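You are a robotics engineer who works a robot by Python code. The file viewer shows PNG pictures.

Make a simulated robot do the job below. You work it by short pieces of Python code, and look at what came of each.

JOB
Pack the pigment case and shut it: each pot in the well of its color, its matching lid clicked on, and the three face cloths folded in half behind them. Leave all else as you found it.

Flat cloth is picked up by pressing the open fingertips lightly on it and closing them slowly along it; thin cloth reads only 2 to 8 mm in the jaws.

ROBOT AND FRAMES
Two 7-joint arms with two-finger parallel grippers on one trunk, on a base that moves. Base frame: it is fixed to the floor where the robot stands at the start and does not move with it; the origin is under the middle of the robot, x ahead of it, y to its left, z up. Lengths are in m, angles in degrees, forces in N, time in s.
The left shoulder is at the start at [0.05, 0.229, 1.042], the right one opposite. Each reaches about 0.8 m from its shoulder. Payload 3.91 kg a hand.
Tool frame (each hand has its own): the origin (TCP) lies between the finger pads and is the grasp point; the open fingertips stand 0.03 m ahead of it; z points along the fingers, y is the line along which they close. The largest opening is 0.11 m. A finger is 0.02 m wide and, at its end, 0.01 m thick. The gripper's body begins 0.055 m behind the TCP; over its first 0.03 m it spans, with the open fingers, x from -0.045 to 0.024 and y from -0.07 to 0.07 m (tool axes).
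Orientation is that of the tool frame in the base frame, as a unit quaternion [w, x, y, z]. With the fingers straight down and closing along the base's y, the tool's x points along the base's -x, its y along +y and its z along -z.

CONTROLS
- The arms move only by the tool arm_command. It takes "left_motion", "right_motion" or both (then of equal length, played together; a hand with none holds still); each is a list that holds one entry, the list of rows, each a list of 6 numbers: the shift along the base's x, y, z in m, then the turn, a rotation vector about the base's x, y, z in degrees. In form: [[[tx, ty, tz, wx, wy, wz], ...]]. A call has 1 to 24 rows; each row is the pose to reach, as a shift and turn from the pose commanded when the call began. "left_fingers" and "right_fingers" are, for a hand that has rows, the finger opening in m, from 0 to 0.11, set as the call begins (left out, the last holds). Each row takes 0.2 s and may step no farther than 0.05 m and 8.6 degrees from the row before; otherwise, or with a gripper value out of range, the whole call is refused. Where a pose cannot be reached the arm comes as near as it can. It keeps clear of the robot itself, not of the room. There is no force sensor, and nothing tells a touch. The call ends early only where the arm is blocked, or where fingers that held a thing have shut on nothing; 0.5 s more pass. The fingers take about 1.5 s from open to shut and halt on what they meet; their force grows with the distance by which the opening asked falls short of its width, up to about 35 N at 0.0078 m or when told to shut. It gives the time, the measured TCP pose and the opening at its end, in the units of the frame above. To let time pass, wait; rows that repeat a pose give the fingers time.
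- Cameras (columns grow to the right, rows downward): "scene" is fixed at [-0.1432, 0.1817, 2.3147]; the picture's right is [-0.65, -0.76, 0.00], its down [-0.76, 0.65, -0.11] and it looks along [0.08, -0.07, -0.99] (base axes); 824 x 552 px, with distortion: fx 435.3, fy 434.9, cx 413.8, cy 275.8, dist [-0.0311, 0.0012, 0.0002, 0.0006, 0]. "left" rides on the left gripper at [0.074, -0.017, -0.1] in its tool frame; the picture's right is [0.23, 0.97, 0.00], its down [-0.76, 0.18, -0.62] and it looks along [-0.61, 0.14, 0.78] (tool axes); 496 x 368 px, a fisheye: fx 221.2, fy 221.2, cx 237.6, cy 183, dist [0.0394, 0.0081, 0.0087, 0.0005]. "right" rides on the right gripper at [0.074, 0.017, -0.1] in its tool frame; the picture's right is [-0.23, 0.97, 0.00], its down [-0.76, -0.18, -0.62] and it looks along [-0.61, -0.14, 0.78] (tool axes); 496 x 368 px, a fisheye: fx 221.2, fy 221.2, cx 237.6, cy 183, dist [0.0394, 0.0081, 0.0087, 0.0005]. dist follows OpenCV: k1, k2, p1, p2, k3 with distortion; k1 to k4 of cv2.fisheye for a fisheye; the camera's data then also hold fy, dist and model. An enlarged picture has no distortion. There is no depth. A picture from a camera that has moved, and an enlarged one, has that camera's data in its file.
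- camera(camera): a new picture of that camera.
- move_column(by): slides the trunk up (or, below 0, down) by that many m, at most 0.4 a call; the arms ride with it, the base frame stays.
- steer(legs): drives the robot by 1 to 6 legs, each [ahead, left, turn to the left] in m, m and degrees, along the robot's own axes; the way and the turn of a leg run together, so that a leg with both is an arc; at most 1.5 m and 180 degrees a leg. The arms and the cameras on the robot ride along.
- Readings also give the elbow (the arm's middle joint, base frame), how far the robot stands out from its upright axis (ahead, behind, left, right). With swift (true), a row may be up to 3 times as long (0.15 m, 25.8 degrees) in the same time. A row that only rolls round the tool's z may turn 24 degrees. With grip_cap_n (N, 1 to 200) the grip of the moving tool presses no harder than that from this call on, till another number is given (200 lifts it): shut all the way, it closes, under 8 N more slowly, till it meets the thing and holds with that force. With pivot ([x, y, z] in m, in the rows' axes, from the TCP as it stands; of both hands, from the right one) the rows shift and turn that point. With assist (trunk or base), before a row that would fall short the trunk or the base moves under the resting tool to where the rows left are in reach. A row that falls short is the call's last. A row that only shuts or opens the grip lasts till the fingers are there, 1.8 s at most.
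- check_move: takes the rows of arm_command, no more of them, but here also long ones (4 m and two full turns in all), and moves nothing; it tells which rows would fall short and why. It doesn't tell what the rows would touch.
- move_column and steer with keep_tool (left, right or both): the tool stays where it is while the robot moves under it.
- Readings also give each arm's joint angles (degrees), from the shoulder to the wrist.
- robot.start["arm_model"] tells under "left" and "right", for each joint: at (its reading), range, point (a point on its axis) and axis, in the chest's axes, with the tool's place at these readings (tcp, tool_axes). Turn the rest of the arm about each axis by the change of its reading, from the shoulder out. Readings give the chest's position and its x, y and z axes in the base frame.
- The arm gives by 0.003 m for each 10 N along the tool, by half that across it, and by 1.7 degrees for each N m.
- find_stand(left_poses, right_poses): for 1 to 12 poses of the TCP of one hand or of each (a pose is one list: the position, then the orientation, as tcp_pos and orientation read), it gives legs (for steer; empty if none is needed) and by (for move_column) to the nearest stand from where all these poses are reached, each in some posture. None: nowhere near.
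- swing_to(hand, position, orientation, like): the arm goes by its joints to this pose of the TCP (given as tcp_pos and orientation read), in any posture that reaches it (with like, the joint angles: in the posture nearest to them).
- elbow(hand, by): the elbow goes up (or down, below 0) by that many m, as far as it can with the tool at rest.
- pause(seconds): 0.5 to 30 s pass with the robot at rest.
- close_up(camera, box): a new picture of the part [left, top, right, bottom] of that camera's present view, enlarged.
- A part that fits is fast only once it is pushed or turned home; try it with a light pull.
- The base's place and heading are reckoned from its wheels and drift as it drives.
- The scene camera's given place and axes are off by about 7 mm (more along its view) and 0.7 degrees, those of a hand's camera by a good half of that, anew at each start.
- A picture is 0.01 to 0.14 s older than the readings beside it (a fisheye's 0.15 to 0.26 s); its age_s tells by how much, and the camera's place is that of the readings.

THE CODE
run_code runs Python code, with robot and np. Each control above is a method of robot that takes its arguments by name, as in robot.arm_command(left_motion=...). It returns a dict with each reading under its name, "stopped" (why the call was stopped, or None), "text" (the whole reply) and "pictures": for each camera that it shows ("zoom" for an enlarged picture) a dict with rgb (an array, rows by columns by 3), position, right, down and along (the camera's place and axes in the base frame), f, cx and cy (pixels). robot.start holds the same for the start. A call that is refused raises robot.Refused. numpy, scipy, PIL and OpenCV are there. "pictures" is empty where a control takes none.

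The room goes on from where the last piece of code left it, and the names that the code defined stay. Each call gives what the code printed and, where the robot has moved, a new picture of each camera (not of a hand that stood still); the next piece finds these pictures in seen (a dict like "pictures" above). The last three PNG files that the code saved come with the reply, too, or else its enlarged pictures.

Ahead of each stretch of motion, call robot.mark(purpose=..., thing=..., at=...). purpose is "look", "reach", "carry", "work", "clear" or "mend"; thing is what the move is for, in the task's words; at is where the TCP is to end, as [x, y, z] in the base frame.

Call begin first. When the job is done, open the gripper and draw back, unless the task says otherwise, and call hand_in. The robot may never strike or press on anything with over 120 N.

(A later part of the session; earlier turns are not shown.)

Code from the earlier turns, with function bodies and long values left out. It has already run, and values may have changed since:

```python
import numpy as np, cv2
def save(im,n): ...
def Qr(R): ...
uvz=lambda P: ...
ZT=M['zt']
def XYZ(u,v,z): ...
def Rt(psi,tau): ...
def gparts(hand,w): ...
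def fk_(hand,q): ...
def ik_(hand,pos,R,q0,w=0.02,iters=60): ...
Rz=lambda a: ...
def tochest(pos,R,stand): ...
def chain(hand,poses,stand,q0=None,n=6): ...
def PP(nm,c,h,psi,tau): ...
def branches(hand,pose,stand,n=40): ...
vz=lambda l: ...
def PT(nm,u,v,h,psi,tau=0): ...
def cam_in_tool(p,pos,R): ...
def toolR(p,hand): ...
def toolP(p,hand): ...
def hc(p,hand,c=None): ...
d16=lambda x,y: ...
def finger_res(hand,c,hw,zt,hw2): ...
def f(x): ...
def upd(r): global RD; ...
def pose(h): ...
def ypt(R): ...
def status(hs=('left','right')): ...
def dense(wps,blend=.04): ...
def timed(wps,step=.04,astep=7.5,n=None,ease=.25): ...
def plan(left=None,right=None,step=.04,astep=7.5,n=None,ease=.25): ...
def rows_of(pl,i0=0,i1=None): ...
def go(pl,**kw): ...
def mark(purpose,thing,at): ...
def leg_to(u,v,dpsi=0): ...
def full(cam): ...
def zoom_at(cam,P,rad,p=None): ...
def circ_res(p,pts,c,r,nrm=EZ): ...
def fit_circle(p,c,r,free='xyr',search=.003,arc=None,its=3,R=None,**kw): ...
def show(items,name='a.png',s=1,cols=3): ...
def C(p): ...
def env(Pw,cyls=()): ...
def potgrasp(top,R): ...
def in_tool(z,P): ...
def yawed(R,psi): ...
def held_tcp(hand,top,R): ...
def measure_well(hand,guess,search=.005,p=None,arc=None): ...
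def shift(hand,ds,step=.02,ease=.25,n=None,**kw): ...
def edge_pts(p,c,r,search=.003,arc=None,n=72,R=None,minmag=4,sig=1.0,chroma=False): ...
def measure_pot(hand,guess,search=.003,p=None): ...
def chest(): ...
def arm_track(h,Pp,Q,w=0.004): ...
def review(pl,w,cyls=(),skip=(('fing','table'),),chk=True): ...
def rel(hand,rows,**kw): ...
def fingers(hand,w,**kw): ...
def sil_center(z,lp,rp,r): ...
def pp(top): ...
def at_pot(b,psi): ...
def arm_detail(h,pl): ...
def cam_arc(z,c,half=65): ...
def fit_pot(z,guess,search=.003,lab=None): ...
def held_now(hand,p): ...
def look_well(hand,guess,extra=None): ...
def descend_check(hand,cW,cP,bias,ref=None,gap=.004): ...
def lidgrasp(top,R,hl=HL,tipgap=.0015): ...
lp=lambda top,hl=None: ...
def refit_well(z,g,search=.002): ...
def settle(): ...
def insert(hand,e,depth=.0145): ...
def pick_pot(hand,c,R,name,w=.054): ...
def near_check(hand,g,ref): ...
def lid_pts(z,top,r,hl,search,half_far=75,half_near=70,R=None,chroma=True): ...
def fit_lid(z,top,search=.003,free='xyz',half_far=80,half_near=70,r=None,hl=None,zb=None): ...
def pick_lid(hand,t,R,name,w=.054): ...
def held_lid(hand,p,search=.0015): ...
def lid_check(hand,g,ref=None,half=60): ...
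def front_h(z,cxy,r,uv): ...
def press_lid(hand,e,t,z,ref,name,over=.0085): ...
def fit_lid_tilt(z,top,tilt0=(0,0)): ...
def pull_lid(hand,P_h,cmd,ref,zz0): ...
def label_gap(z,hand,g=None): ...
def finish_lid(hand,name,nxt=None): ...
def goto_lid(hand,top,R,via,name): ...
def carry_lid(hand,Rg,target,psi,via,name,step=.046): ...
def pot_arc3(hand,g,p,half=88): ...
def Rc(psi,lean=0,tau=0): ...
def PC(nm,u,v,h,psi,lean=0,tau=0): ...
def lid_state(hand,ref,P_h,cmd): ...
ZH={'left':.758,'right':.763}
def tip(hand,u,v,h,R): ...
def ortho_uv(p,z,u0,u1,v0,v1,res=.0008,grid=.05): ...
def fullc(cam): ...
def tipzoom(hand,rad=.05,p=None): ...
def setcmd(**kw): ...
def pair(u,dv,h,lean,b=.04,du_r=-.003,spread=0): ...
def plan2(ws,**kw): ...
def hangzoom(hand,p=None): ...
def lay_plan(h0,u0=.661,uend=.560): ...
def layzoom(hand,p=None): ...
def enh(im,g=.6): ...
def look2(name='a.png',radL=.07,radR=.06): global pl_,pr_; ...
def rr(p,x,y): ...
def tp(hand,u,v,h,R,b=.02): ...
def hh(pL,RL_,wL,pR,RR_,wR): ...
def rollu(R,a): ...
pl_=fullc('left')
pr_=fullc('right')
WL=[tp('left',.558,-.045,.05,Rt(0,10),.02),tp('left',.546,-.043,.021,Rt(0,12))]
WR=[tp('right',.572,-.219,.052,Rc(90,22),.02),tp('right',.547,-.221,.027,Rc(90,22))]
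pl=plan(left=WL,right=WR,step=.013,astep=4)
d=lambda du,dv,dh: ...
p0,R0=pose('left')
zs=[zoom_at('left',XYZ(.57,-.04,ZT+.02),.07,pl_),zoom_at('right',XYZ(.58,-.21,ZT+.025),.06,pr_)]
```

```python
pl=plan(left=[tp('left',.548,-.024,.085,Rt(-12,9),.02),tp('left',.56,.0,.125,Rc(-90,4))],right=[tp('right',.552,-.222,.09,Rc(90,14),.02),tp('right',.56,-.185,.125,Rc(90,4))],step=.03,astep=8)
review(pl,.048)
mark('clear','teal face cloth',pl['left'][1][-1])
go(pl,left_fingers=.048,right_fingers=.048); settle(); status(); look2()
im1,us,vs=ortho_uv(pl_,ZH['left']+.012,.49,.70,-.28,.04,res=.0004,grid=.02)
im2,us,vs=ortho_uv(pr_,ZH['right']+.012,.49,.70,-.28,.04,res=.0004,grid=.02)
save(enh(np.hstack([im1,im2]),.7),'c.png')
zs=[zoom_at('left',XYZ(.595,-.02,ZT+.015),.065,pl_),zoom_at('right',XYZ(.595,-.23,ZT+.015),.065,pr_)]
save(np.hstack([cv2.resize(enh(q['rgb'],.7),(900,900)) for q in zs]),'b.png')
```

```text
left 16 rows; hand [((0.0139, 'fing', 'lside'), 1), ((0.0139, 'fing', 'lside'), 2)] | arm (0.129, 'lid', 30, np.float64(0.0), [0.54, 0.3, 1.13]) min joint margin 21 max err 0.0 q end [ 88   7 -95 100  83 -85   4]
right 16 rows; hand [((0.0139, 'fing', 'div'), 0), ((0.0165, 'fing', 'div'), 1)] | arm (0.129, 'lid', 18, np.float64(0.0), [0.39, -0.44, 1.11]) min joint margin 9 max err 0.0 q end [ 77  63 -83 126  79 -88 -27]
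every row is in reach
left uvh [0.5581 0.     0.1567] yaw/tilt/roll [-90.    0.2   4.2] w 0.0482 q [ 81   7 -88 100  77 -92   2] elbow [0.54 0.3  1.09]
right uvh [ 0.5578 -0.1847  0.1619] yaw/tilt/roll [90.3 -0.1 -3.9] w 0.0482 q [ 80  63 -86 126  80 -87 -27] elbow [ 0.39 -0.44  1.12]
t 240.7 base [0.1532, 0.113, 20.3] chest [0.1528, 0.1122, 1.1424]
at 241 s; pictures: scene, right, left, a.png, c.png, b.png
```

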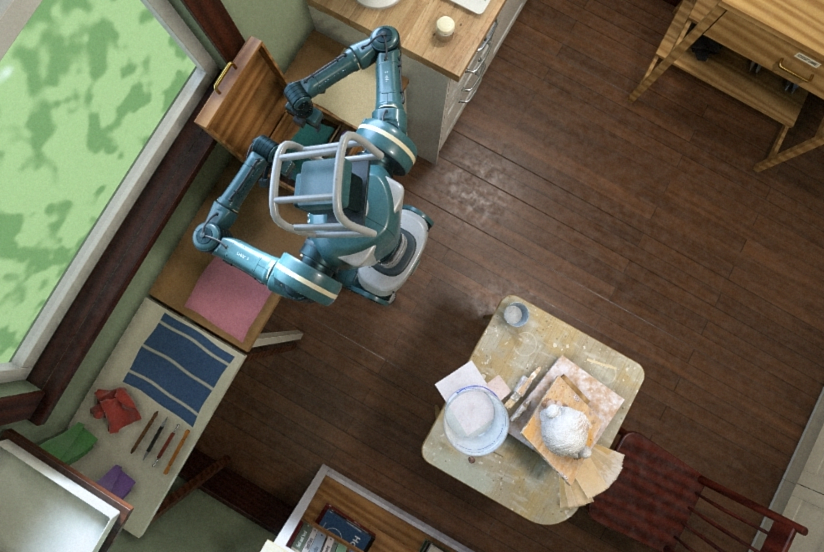

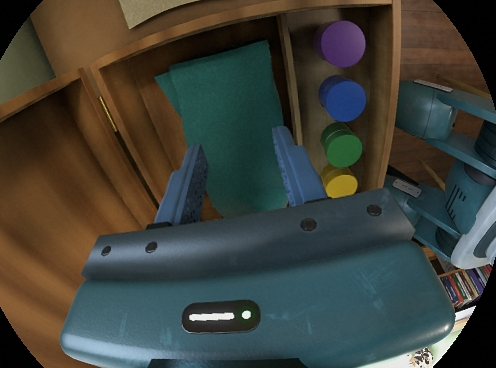

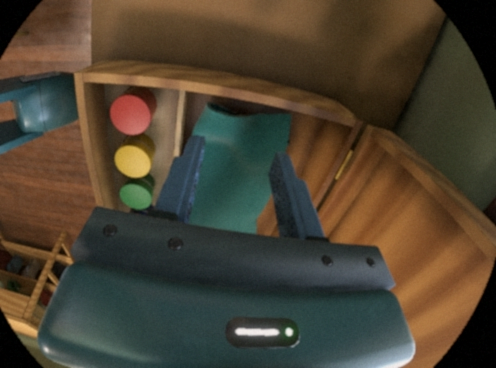

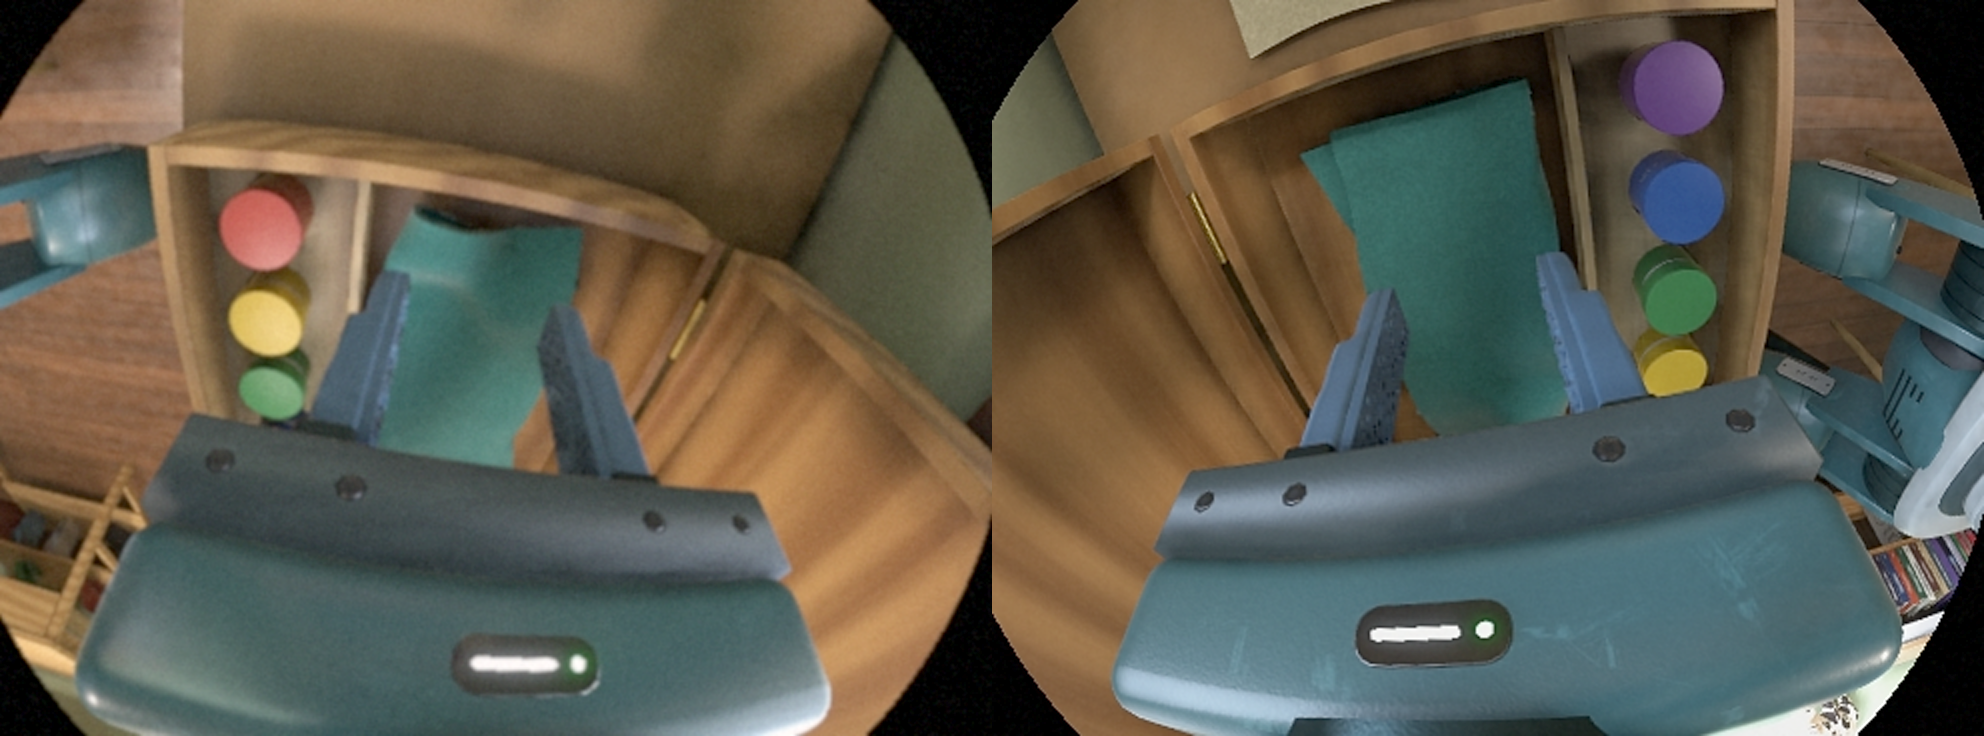

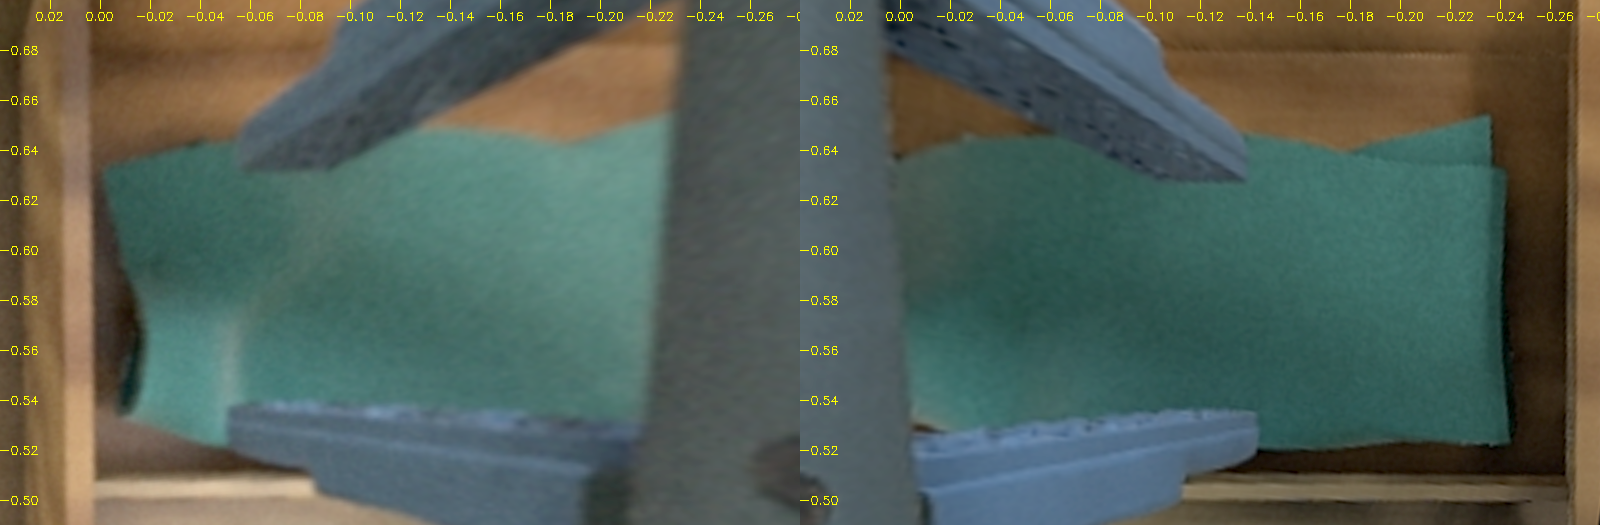

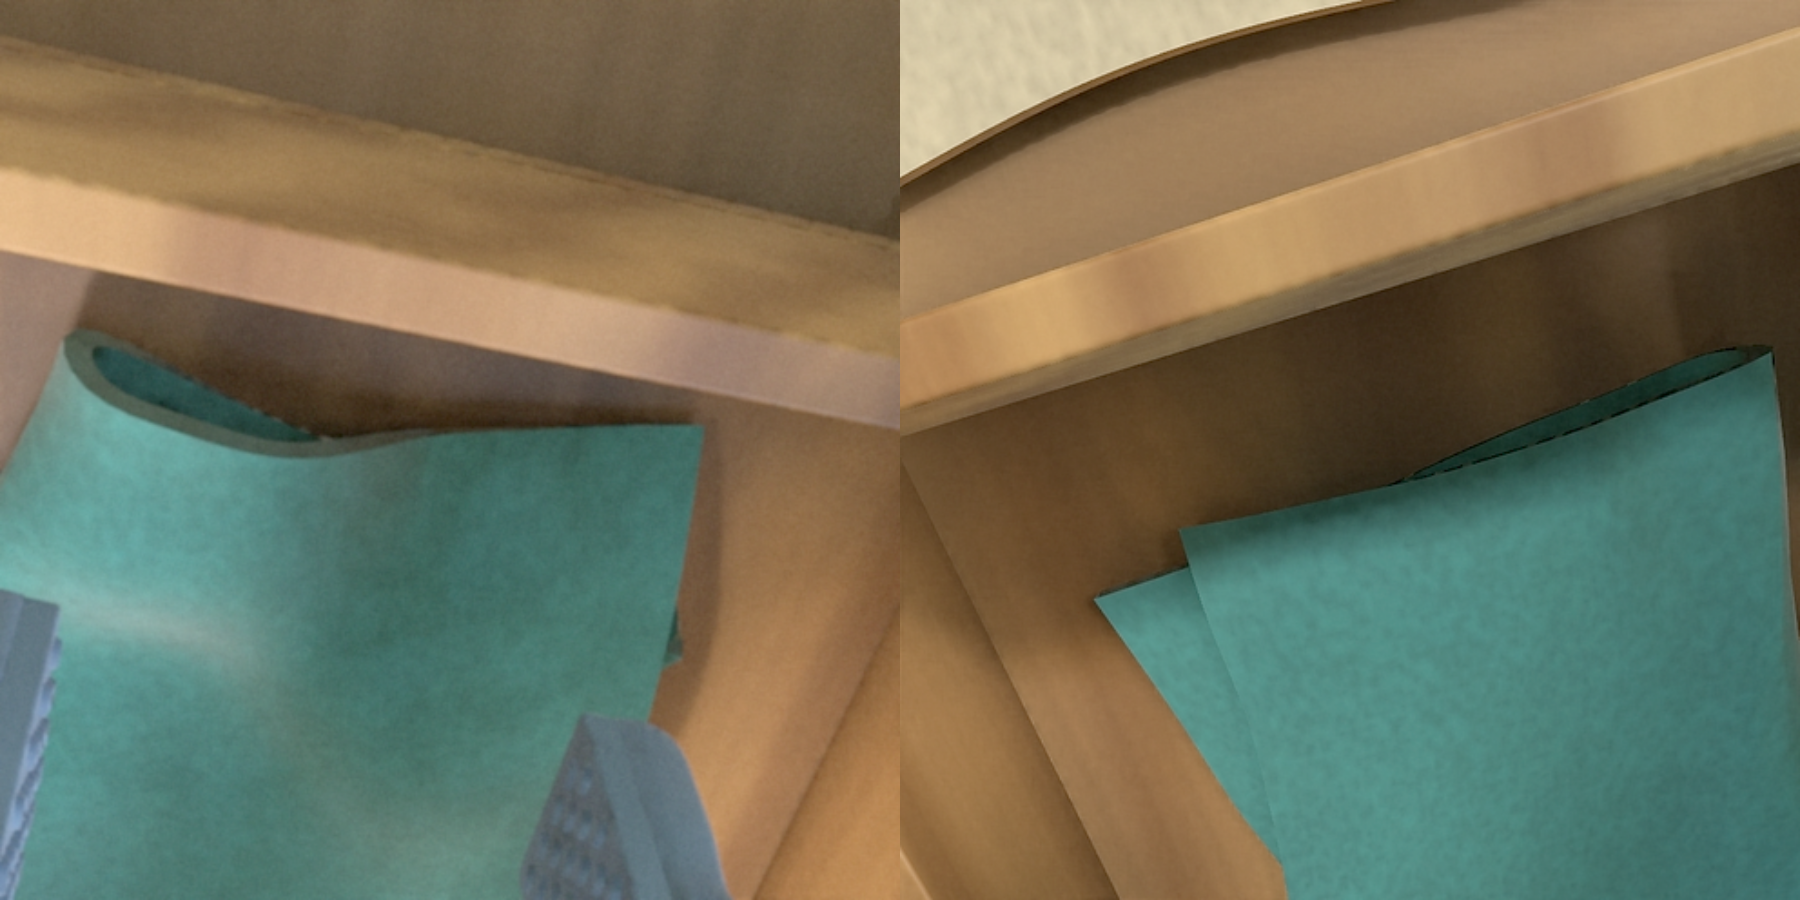

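```python
zs=[zoom_at('left',XYZ(.635,-.035,ZT+.014),.025,pl_),zoom_at('right',XYZ(.63,-.035,ZT+.018),.04,pr_)]
save(np.hstack([cv2.resize(enh(q['rgb'],.7),(900,900),interpolation=cv2.INTER_CUBIC) for q in zs]),'b.png')
zs=[zoom_at('left',XYZ(.56,-.02,ZT+.016),.03,pl_),zoom_at('left',XYZ(.58,-.06,ZT+.016),.06,pl_)]
save(np.hstack([cv2.resize(enh(q['rgb'],.8),(900,900),interpolation=cv2.INTER_CUBIC) for q in zs]),'a.png')
```

```text
at 241 s; pictures: b.png, a.png
```

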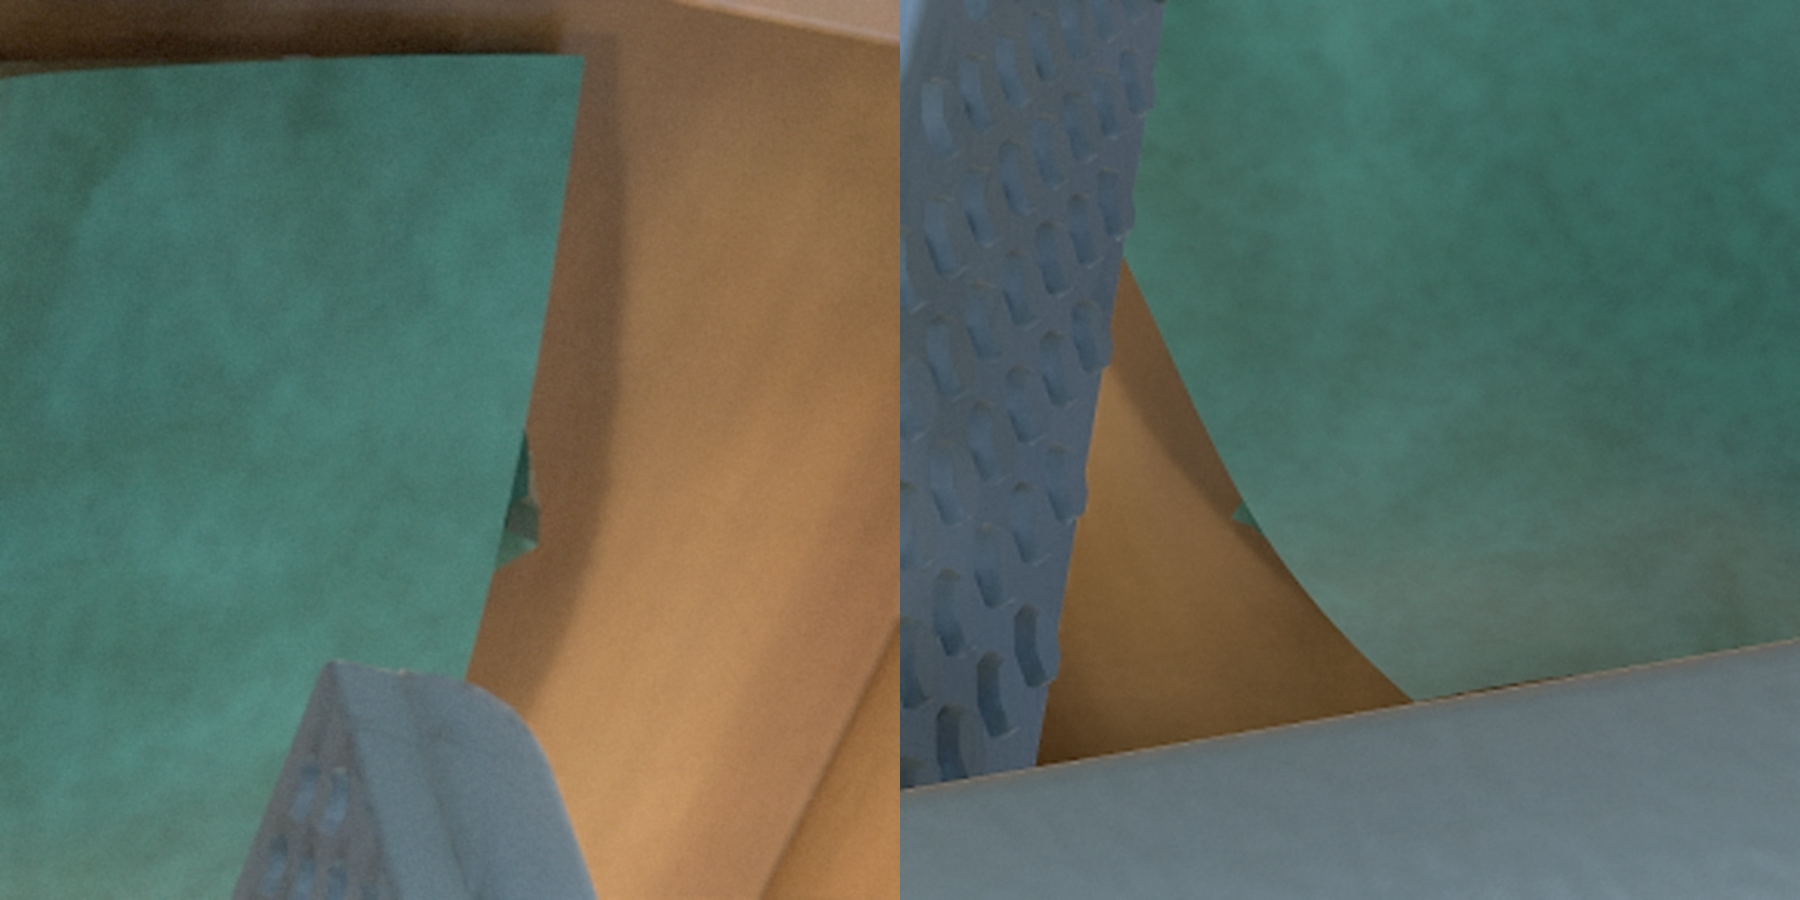

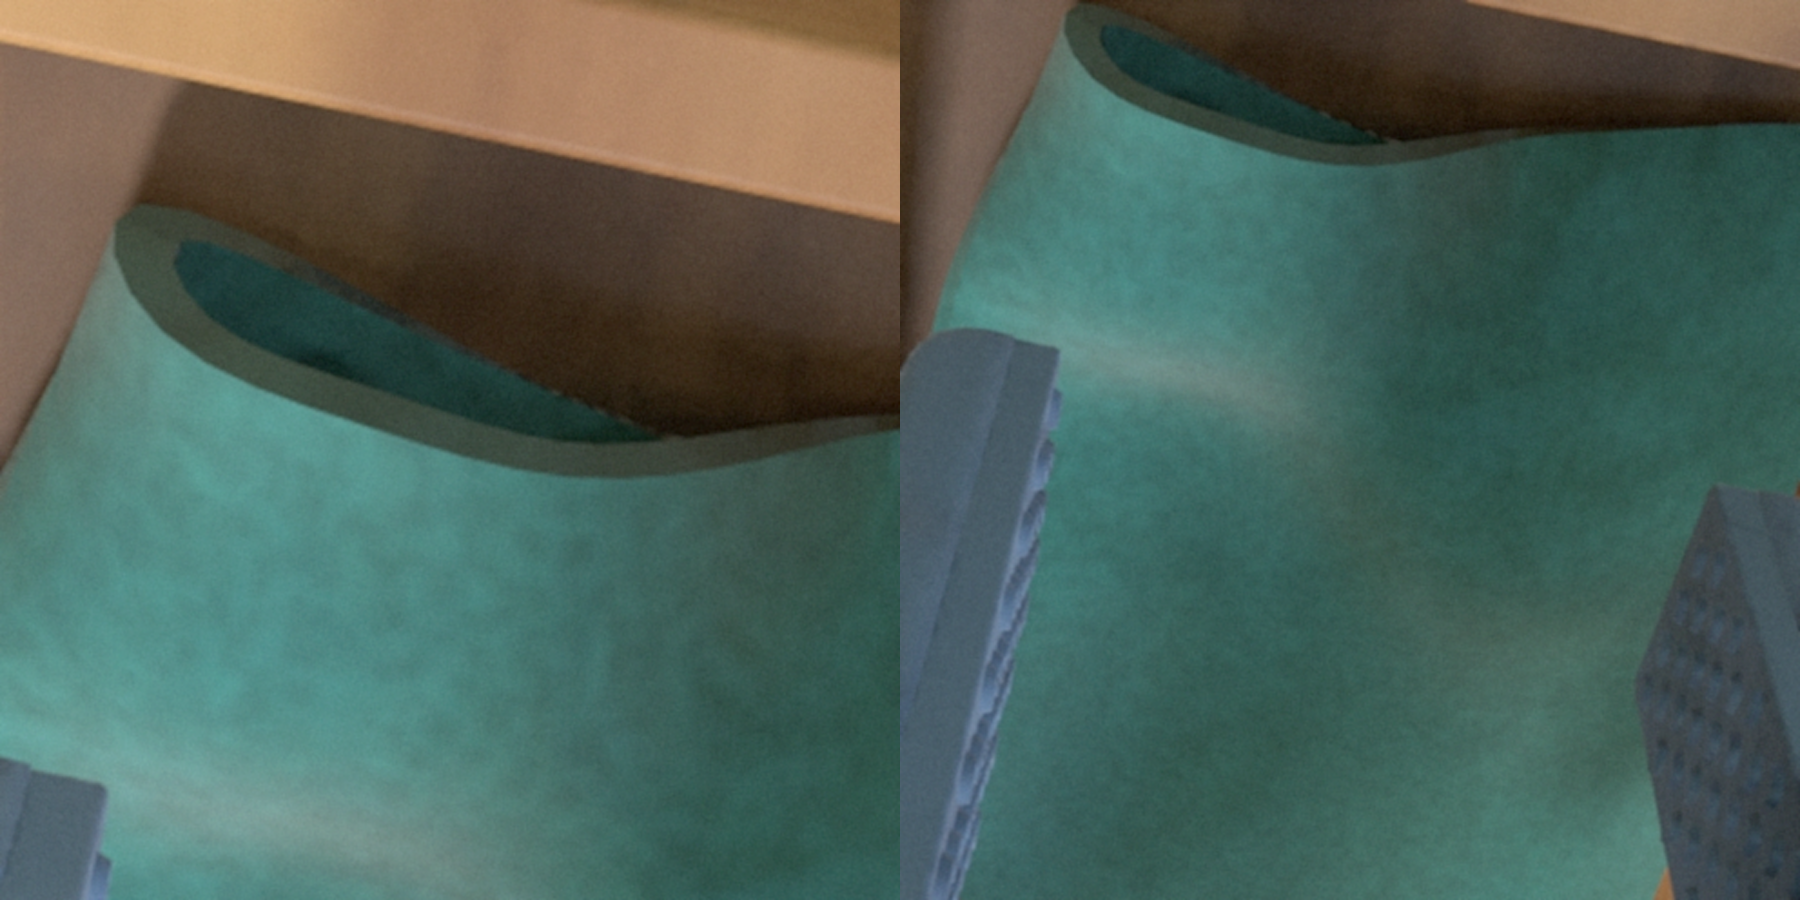

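```python
RLp=Rc(-90,0)
pl=plan(left=[tp('left',.546,-.023,.075,RLp,.02),tp('left',.5425,-.023,.046,RLp)],step=.025,astep=6)
mark('mend','teal face cloth',pl['left'][1][-1])
go(pl,left_fingers=.032); settle(); status(['left'])
pl_=fullc('left')
im1,us,vs=ortho_uv(pl_,ZH['left']+.014,.49,.66,-.10,.03,res=.0002,grid=.01)
z=tipzoom('left',.045,pl_)
save(np.hstack([enh(im1,.7),cv2.resize(enh(z['rgb'],.7),(im1.shape[0],im1.shape[0]))]),'a.png')
print(uvz(np.array(C(pl_)['position'])))
```

```text
left uvh [ 0.5427 -0.0233  0.0773] yaw/tilt/roll [-90.   -0.2   0. ] w 0.033 q [ 73   2 -94  92  72 -86   1] elbow [0.53 0.28 1.05]
t 242.5 base [0.1532, 0.113, 20.3] chest [0.1528, 0.1122, 1.1424]
[0.5231 0.0527 0.9333]
at 242 s; pictures: scene, left, a.png
```

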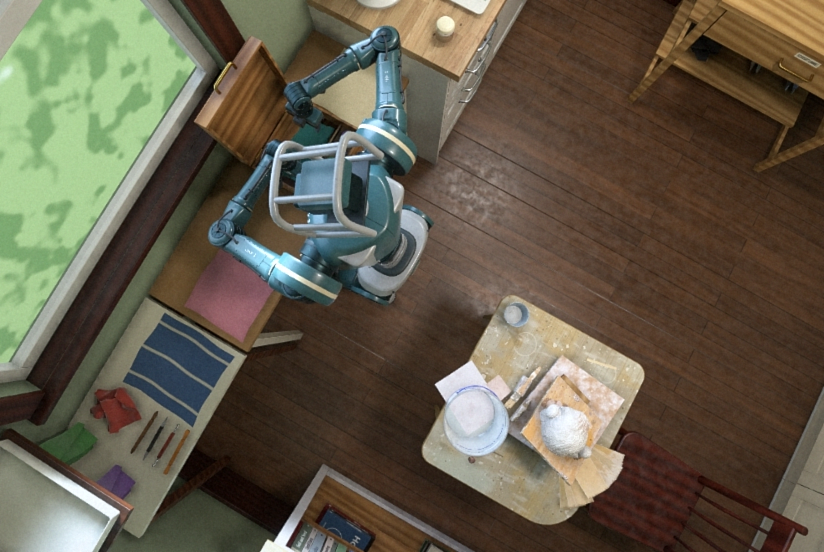

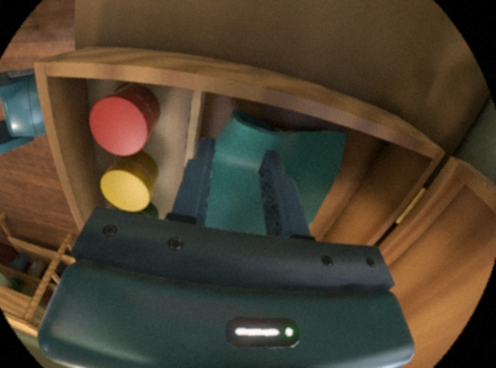

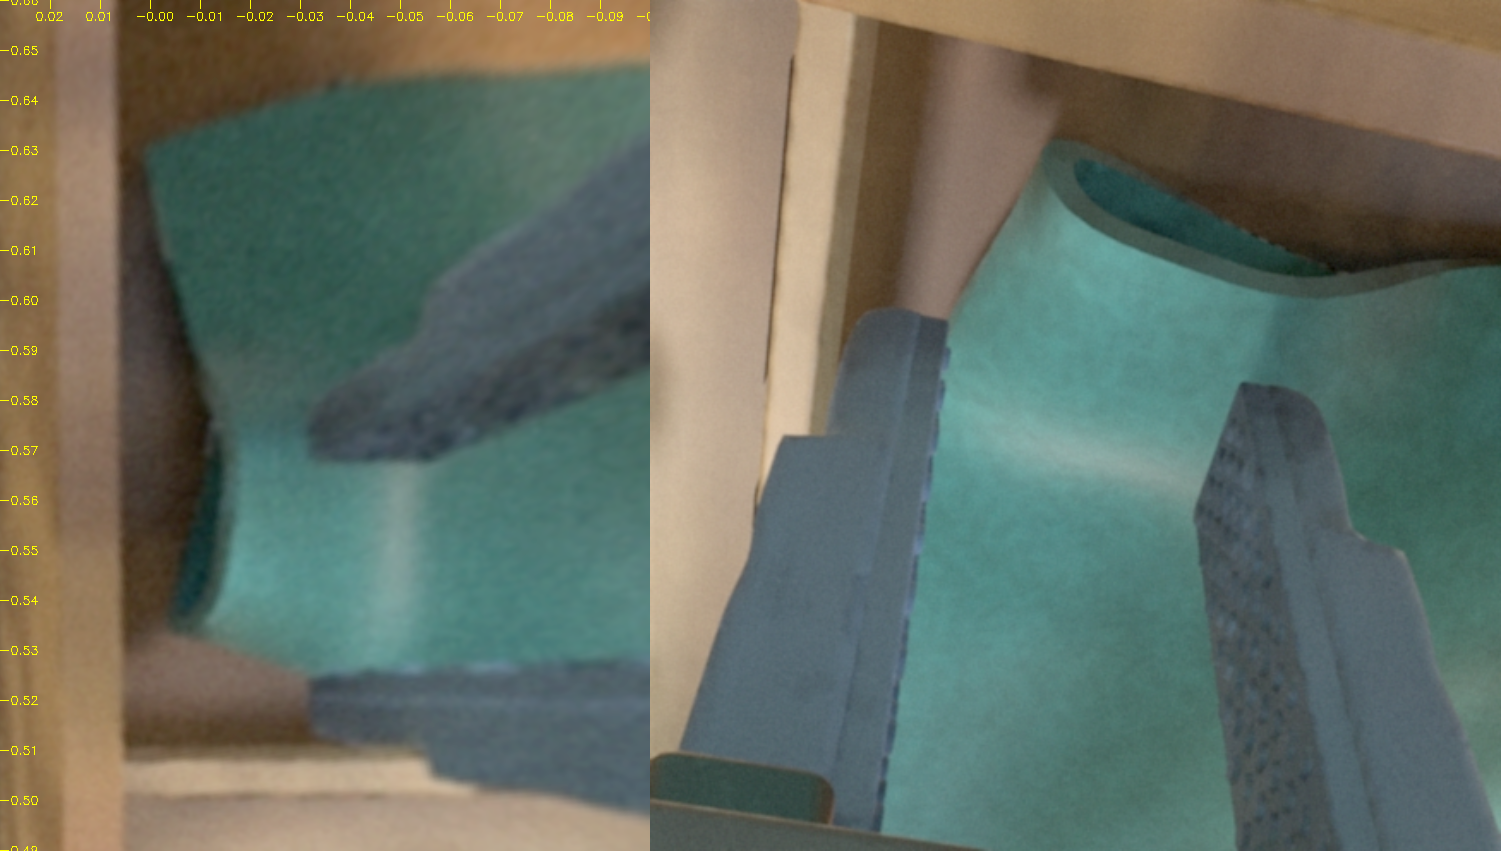

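```python
PL=tip('left',.541,-.022,.0118,RLp)
mark('mend','teal face cloth',PL)
go(plan(left=[(PL,RLp)],step=.012))
print(uvz(pose('left')[0])-uvz(PL))
pa=fullc('left'); za=tipzoom('left',.04,pa)
r=fingers('left',0,grip_cap_n=7.5); print(r['left_width'],r['t'])
settle(); status(['left']); print(uvz(pose('left')[0])-uvz(PL))
pl_=fullc('left')
zs=[za,tipzoom('left',.04,pl_)]
save(np.hstack([cv2.resize(enh(q['rgb'],.65),(800,800)) for q in zs]),'b.png')
```

```text
[-0.0001 -0.0002  0.0019]
0.0053 246.1
left uvh [ 0.5405 -0.0225  0.0456] yaw/tilt/roll [-90.2   0.1   0.3] w 0.0057 q [ 71   2 -97  91  70 -83   1] elbow [0.52 0.27 1.04]
t 246.6 base [0.1532, 0.113, 20.3] chest [0.1527, 0.1124, 1.1414]
[-0.0005 -0.0005  0.0022]
at 247 s; pictures: scene, left, b.png
```

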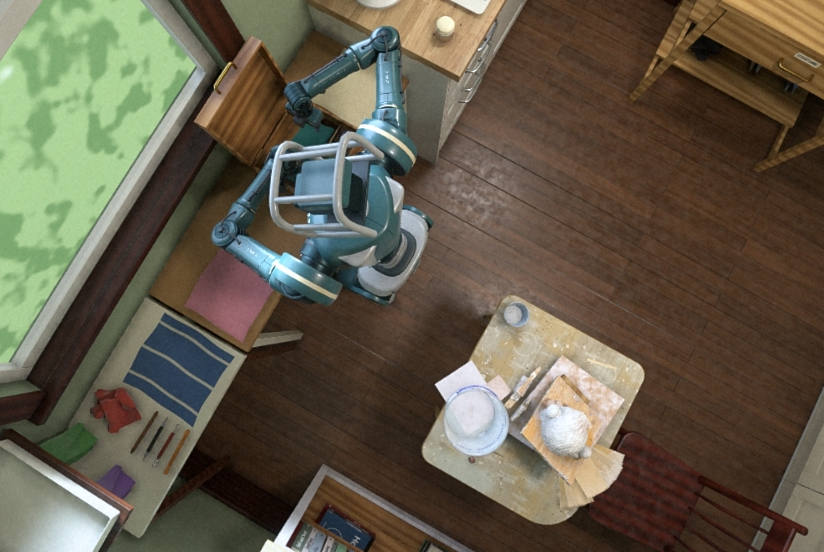

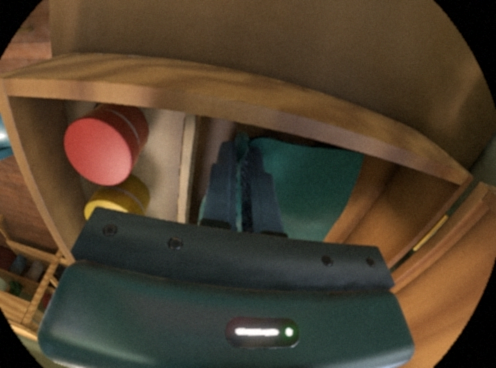

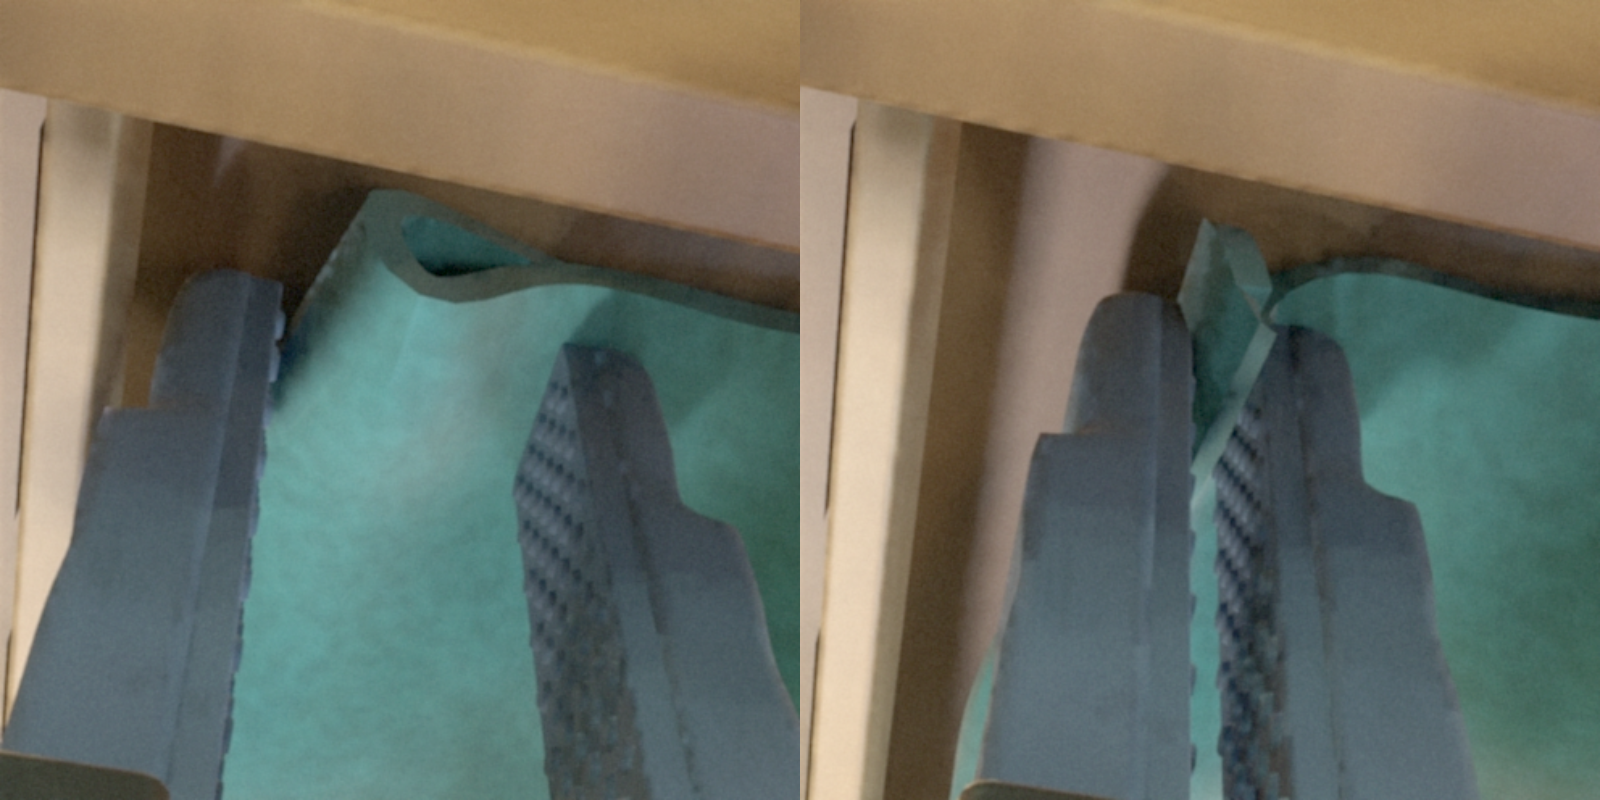

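```python
setcmd(left=PL)
pl=plan(left=[tp('left',.544,-.022,.03,Rc(-90,3),.015),tp('left',.558,-.028,.06,Rc(-90,6),.02),tp('left',.578,-.04,.088,Rc(-90,8))],step=.016,astep=4)
mark('mend','teal face cloth',pl['left'][1][-1])
go(pl); settle(); status(['left']); look2()
zs=[zoom_at('left',XYZ(.595,-.03,ZT+.04),.06,pl_),zoom_at('right',XYZ(.595,-.12,ZT+.03),.11,pr_)]
save(np.hstack([cv2.resize(enh(q['rgb'],.7),(900,900)) for q in zs]),'b.png')
```

```text
left uvh [ 0.5738 -0.0398  0.12  ] yaw/tilt/roll [-89.8   0.2   7.8] w 0.0055 q [ 78   0 -92  91  70 -88   2] elbow [0.54 0.26 1.08]
t 249.2 base [0.1532, 0.113, 20.3] chest [0.1529, 0.1125, 1.1414]
at 249 s; pictures: scene, left, a.png, b.png
```

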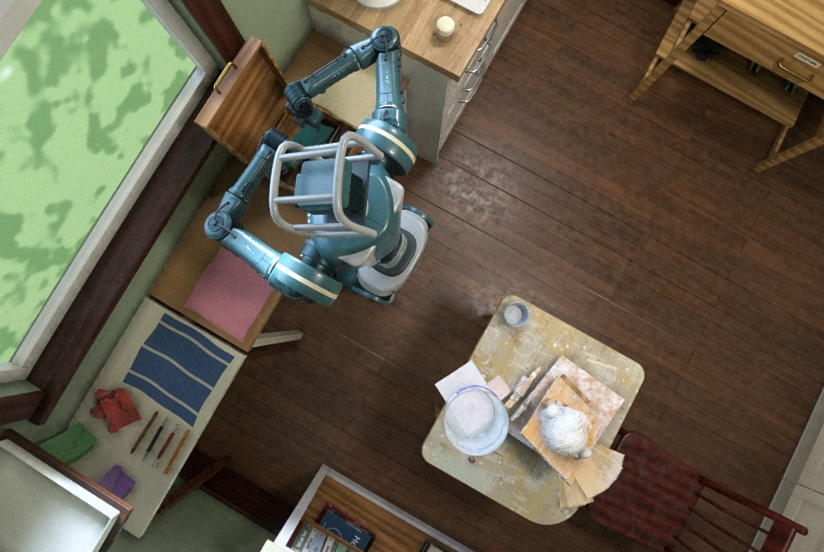

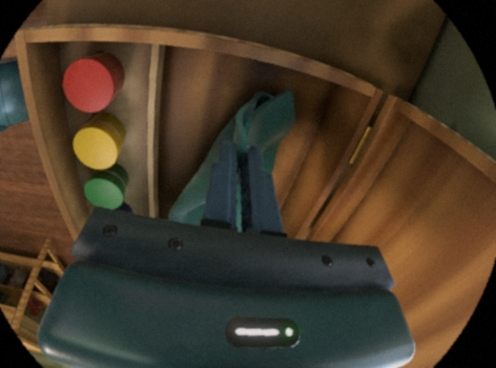

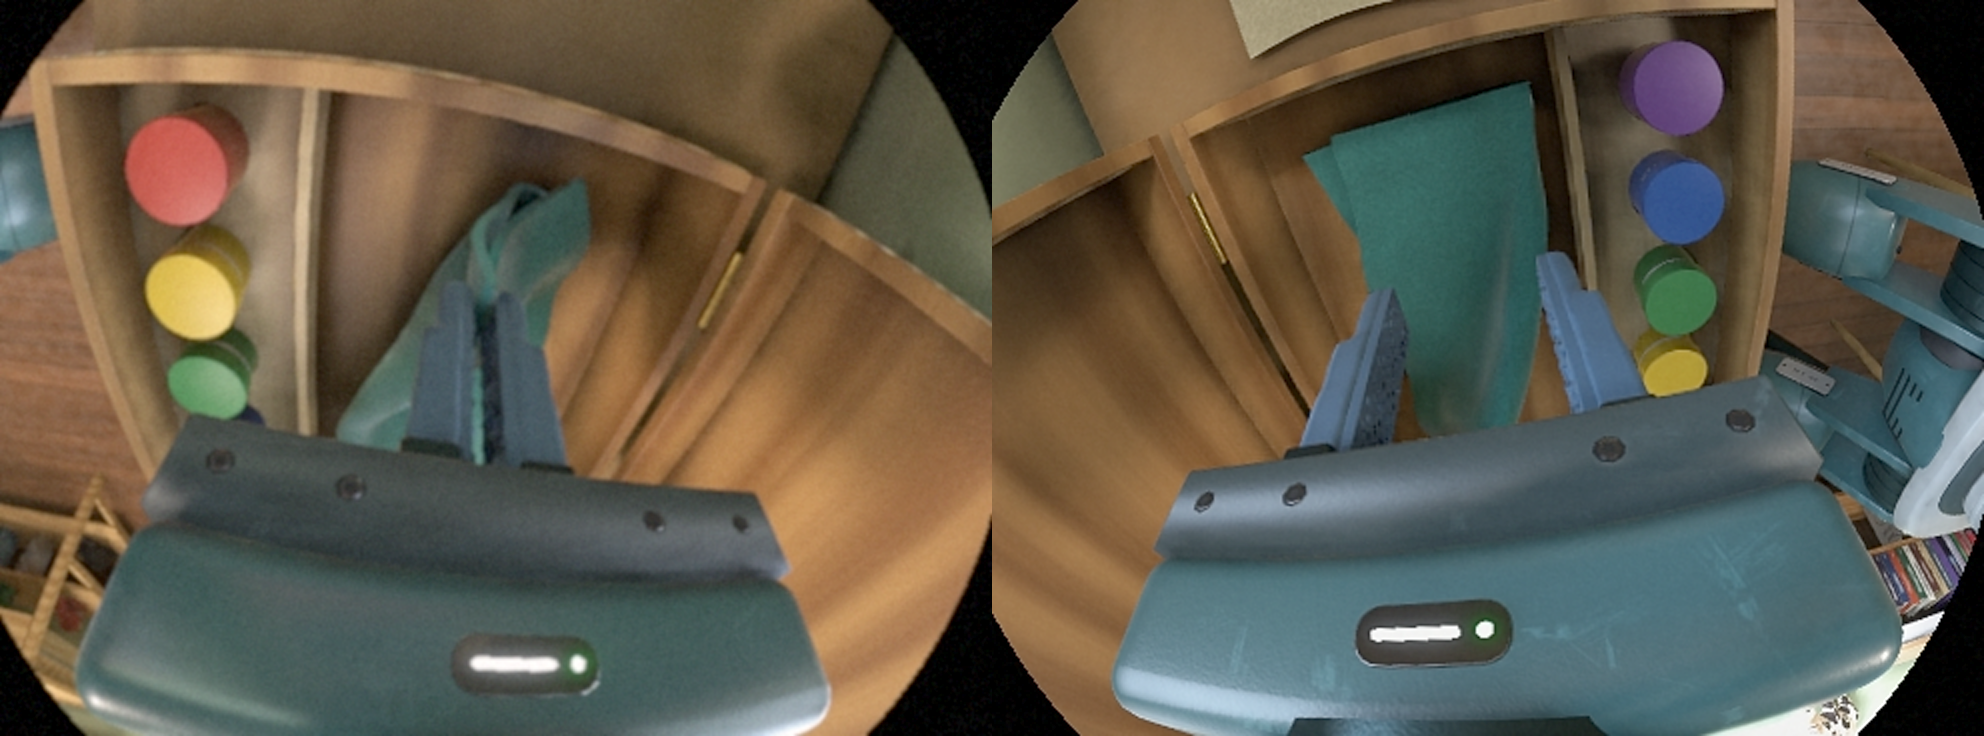

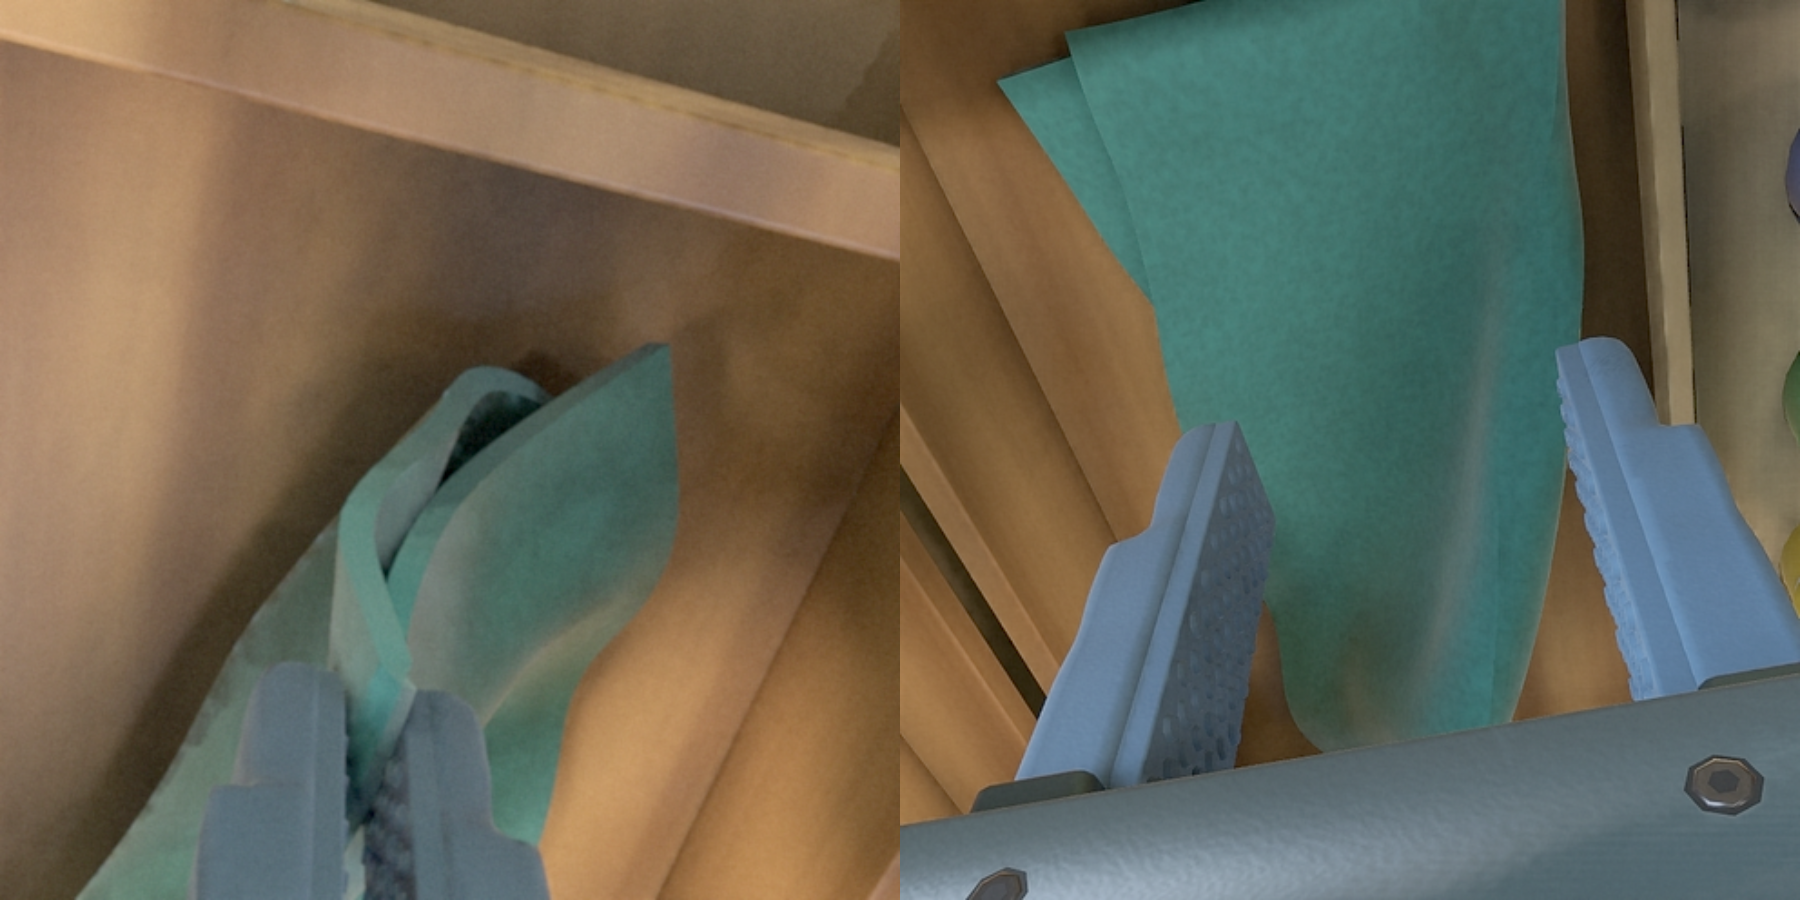

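```python
zs=[zoom_at('left',XYZ(.61,-.02,ZT+.025),.03,pl_),zoom_at('scene',XYZ(.6,-.03,ZT+.04),.07)]
save(np.hstack([cv2.resize(enh(q['rgb'],.65),(int(800*q['rgb'].shape[1]/q['rgb'].shape[0]*(1 if i==0 else .9)),800),interpolation=cv2.INTER_CUBIC) for i,q in enumerate(zs)]),'b.png')
im1,us,vs=ortho_uv(pl_,ZH['left']+.008,.49,.70,-.14,.04,res=.0003,grid=.02)
im2,us,vs=ortho_uv(pr_,ZH['right']+.010,.49,.70,-.28,.04,res=.0003,grid=.02)
save(enh(np.hstack([im1,im2]),.7),'c.png')
```

```text
at 249 s; pictures: b.png, c.png
```

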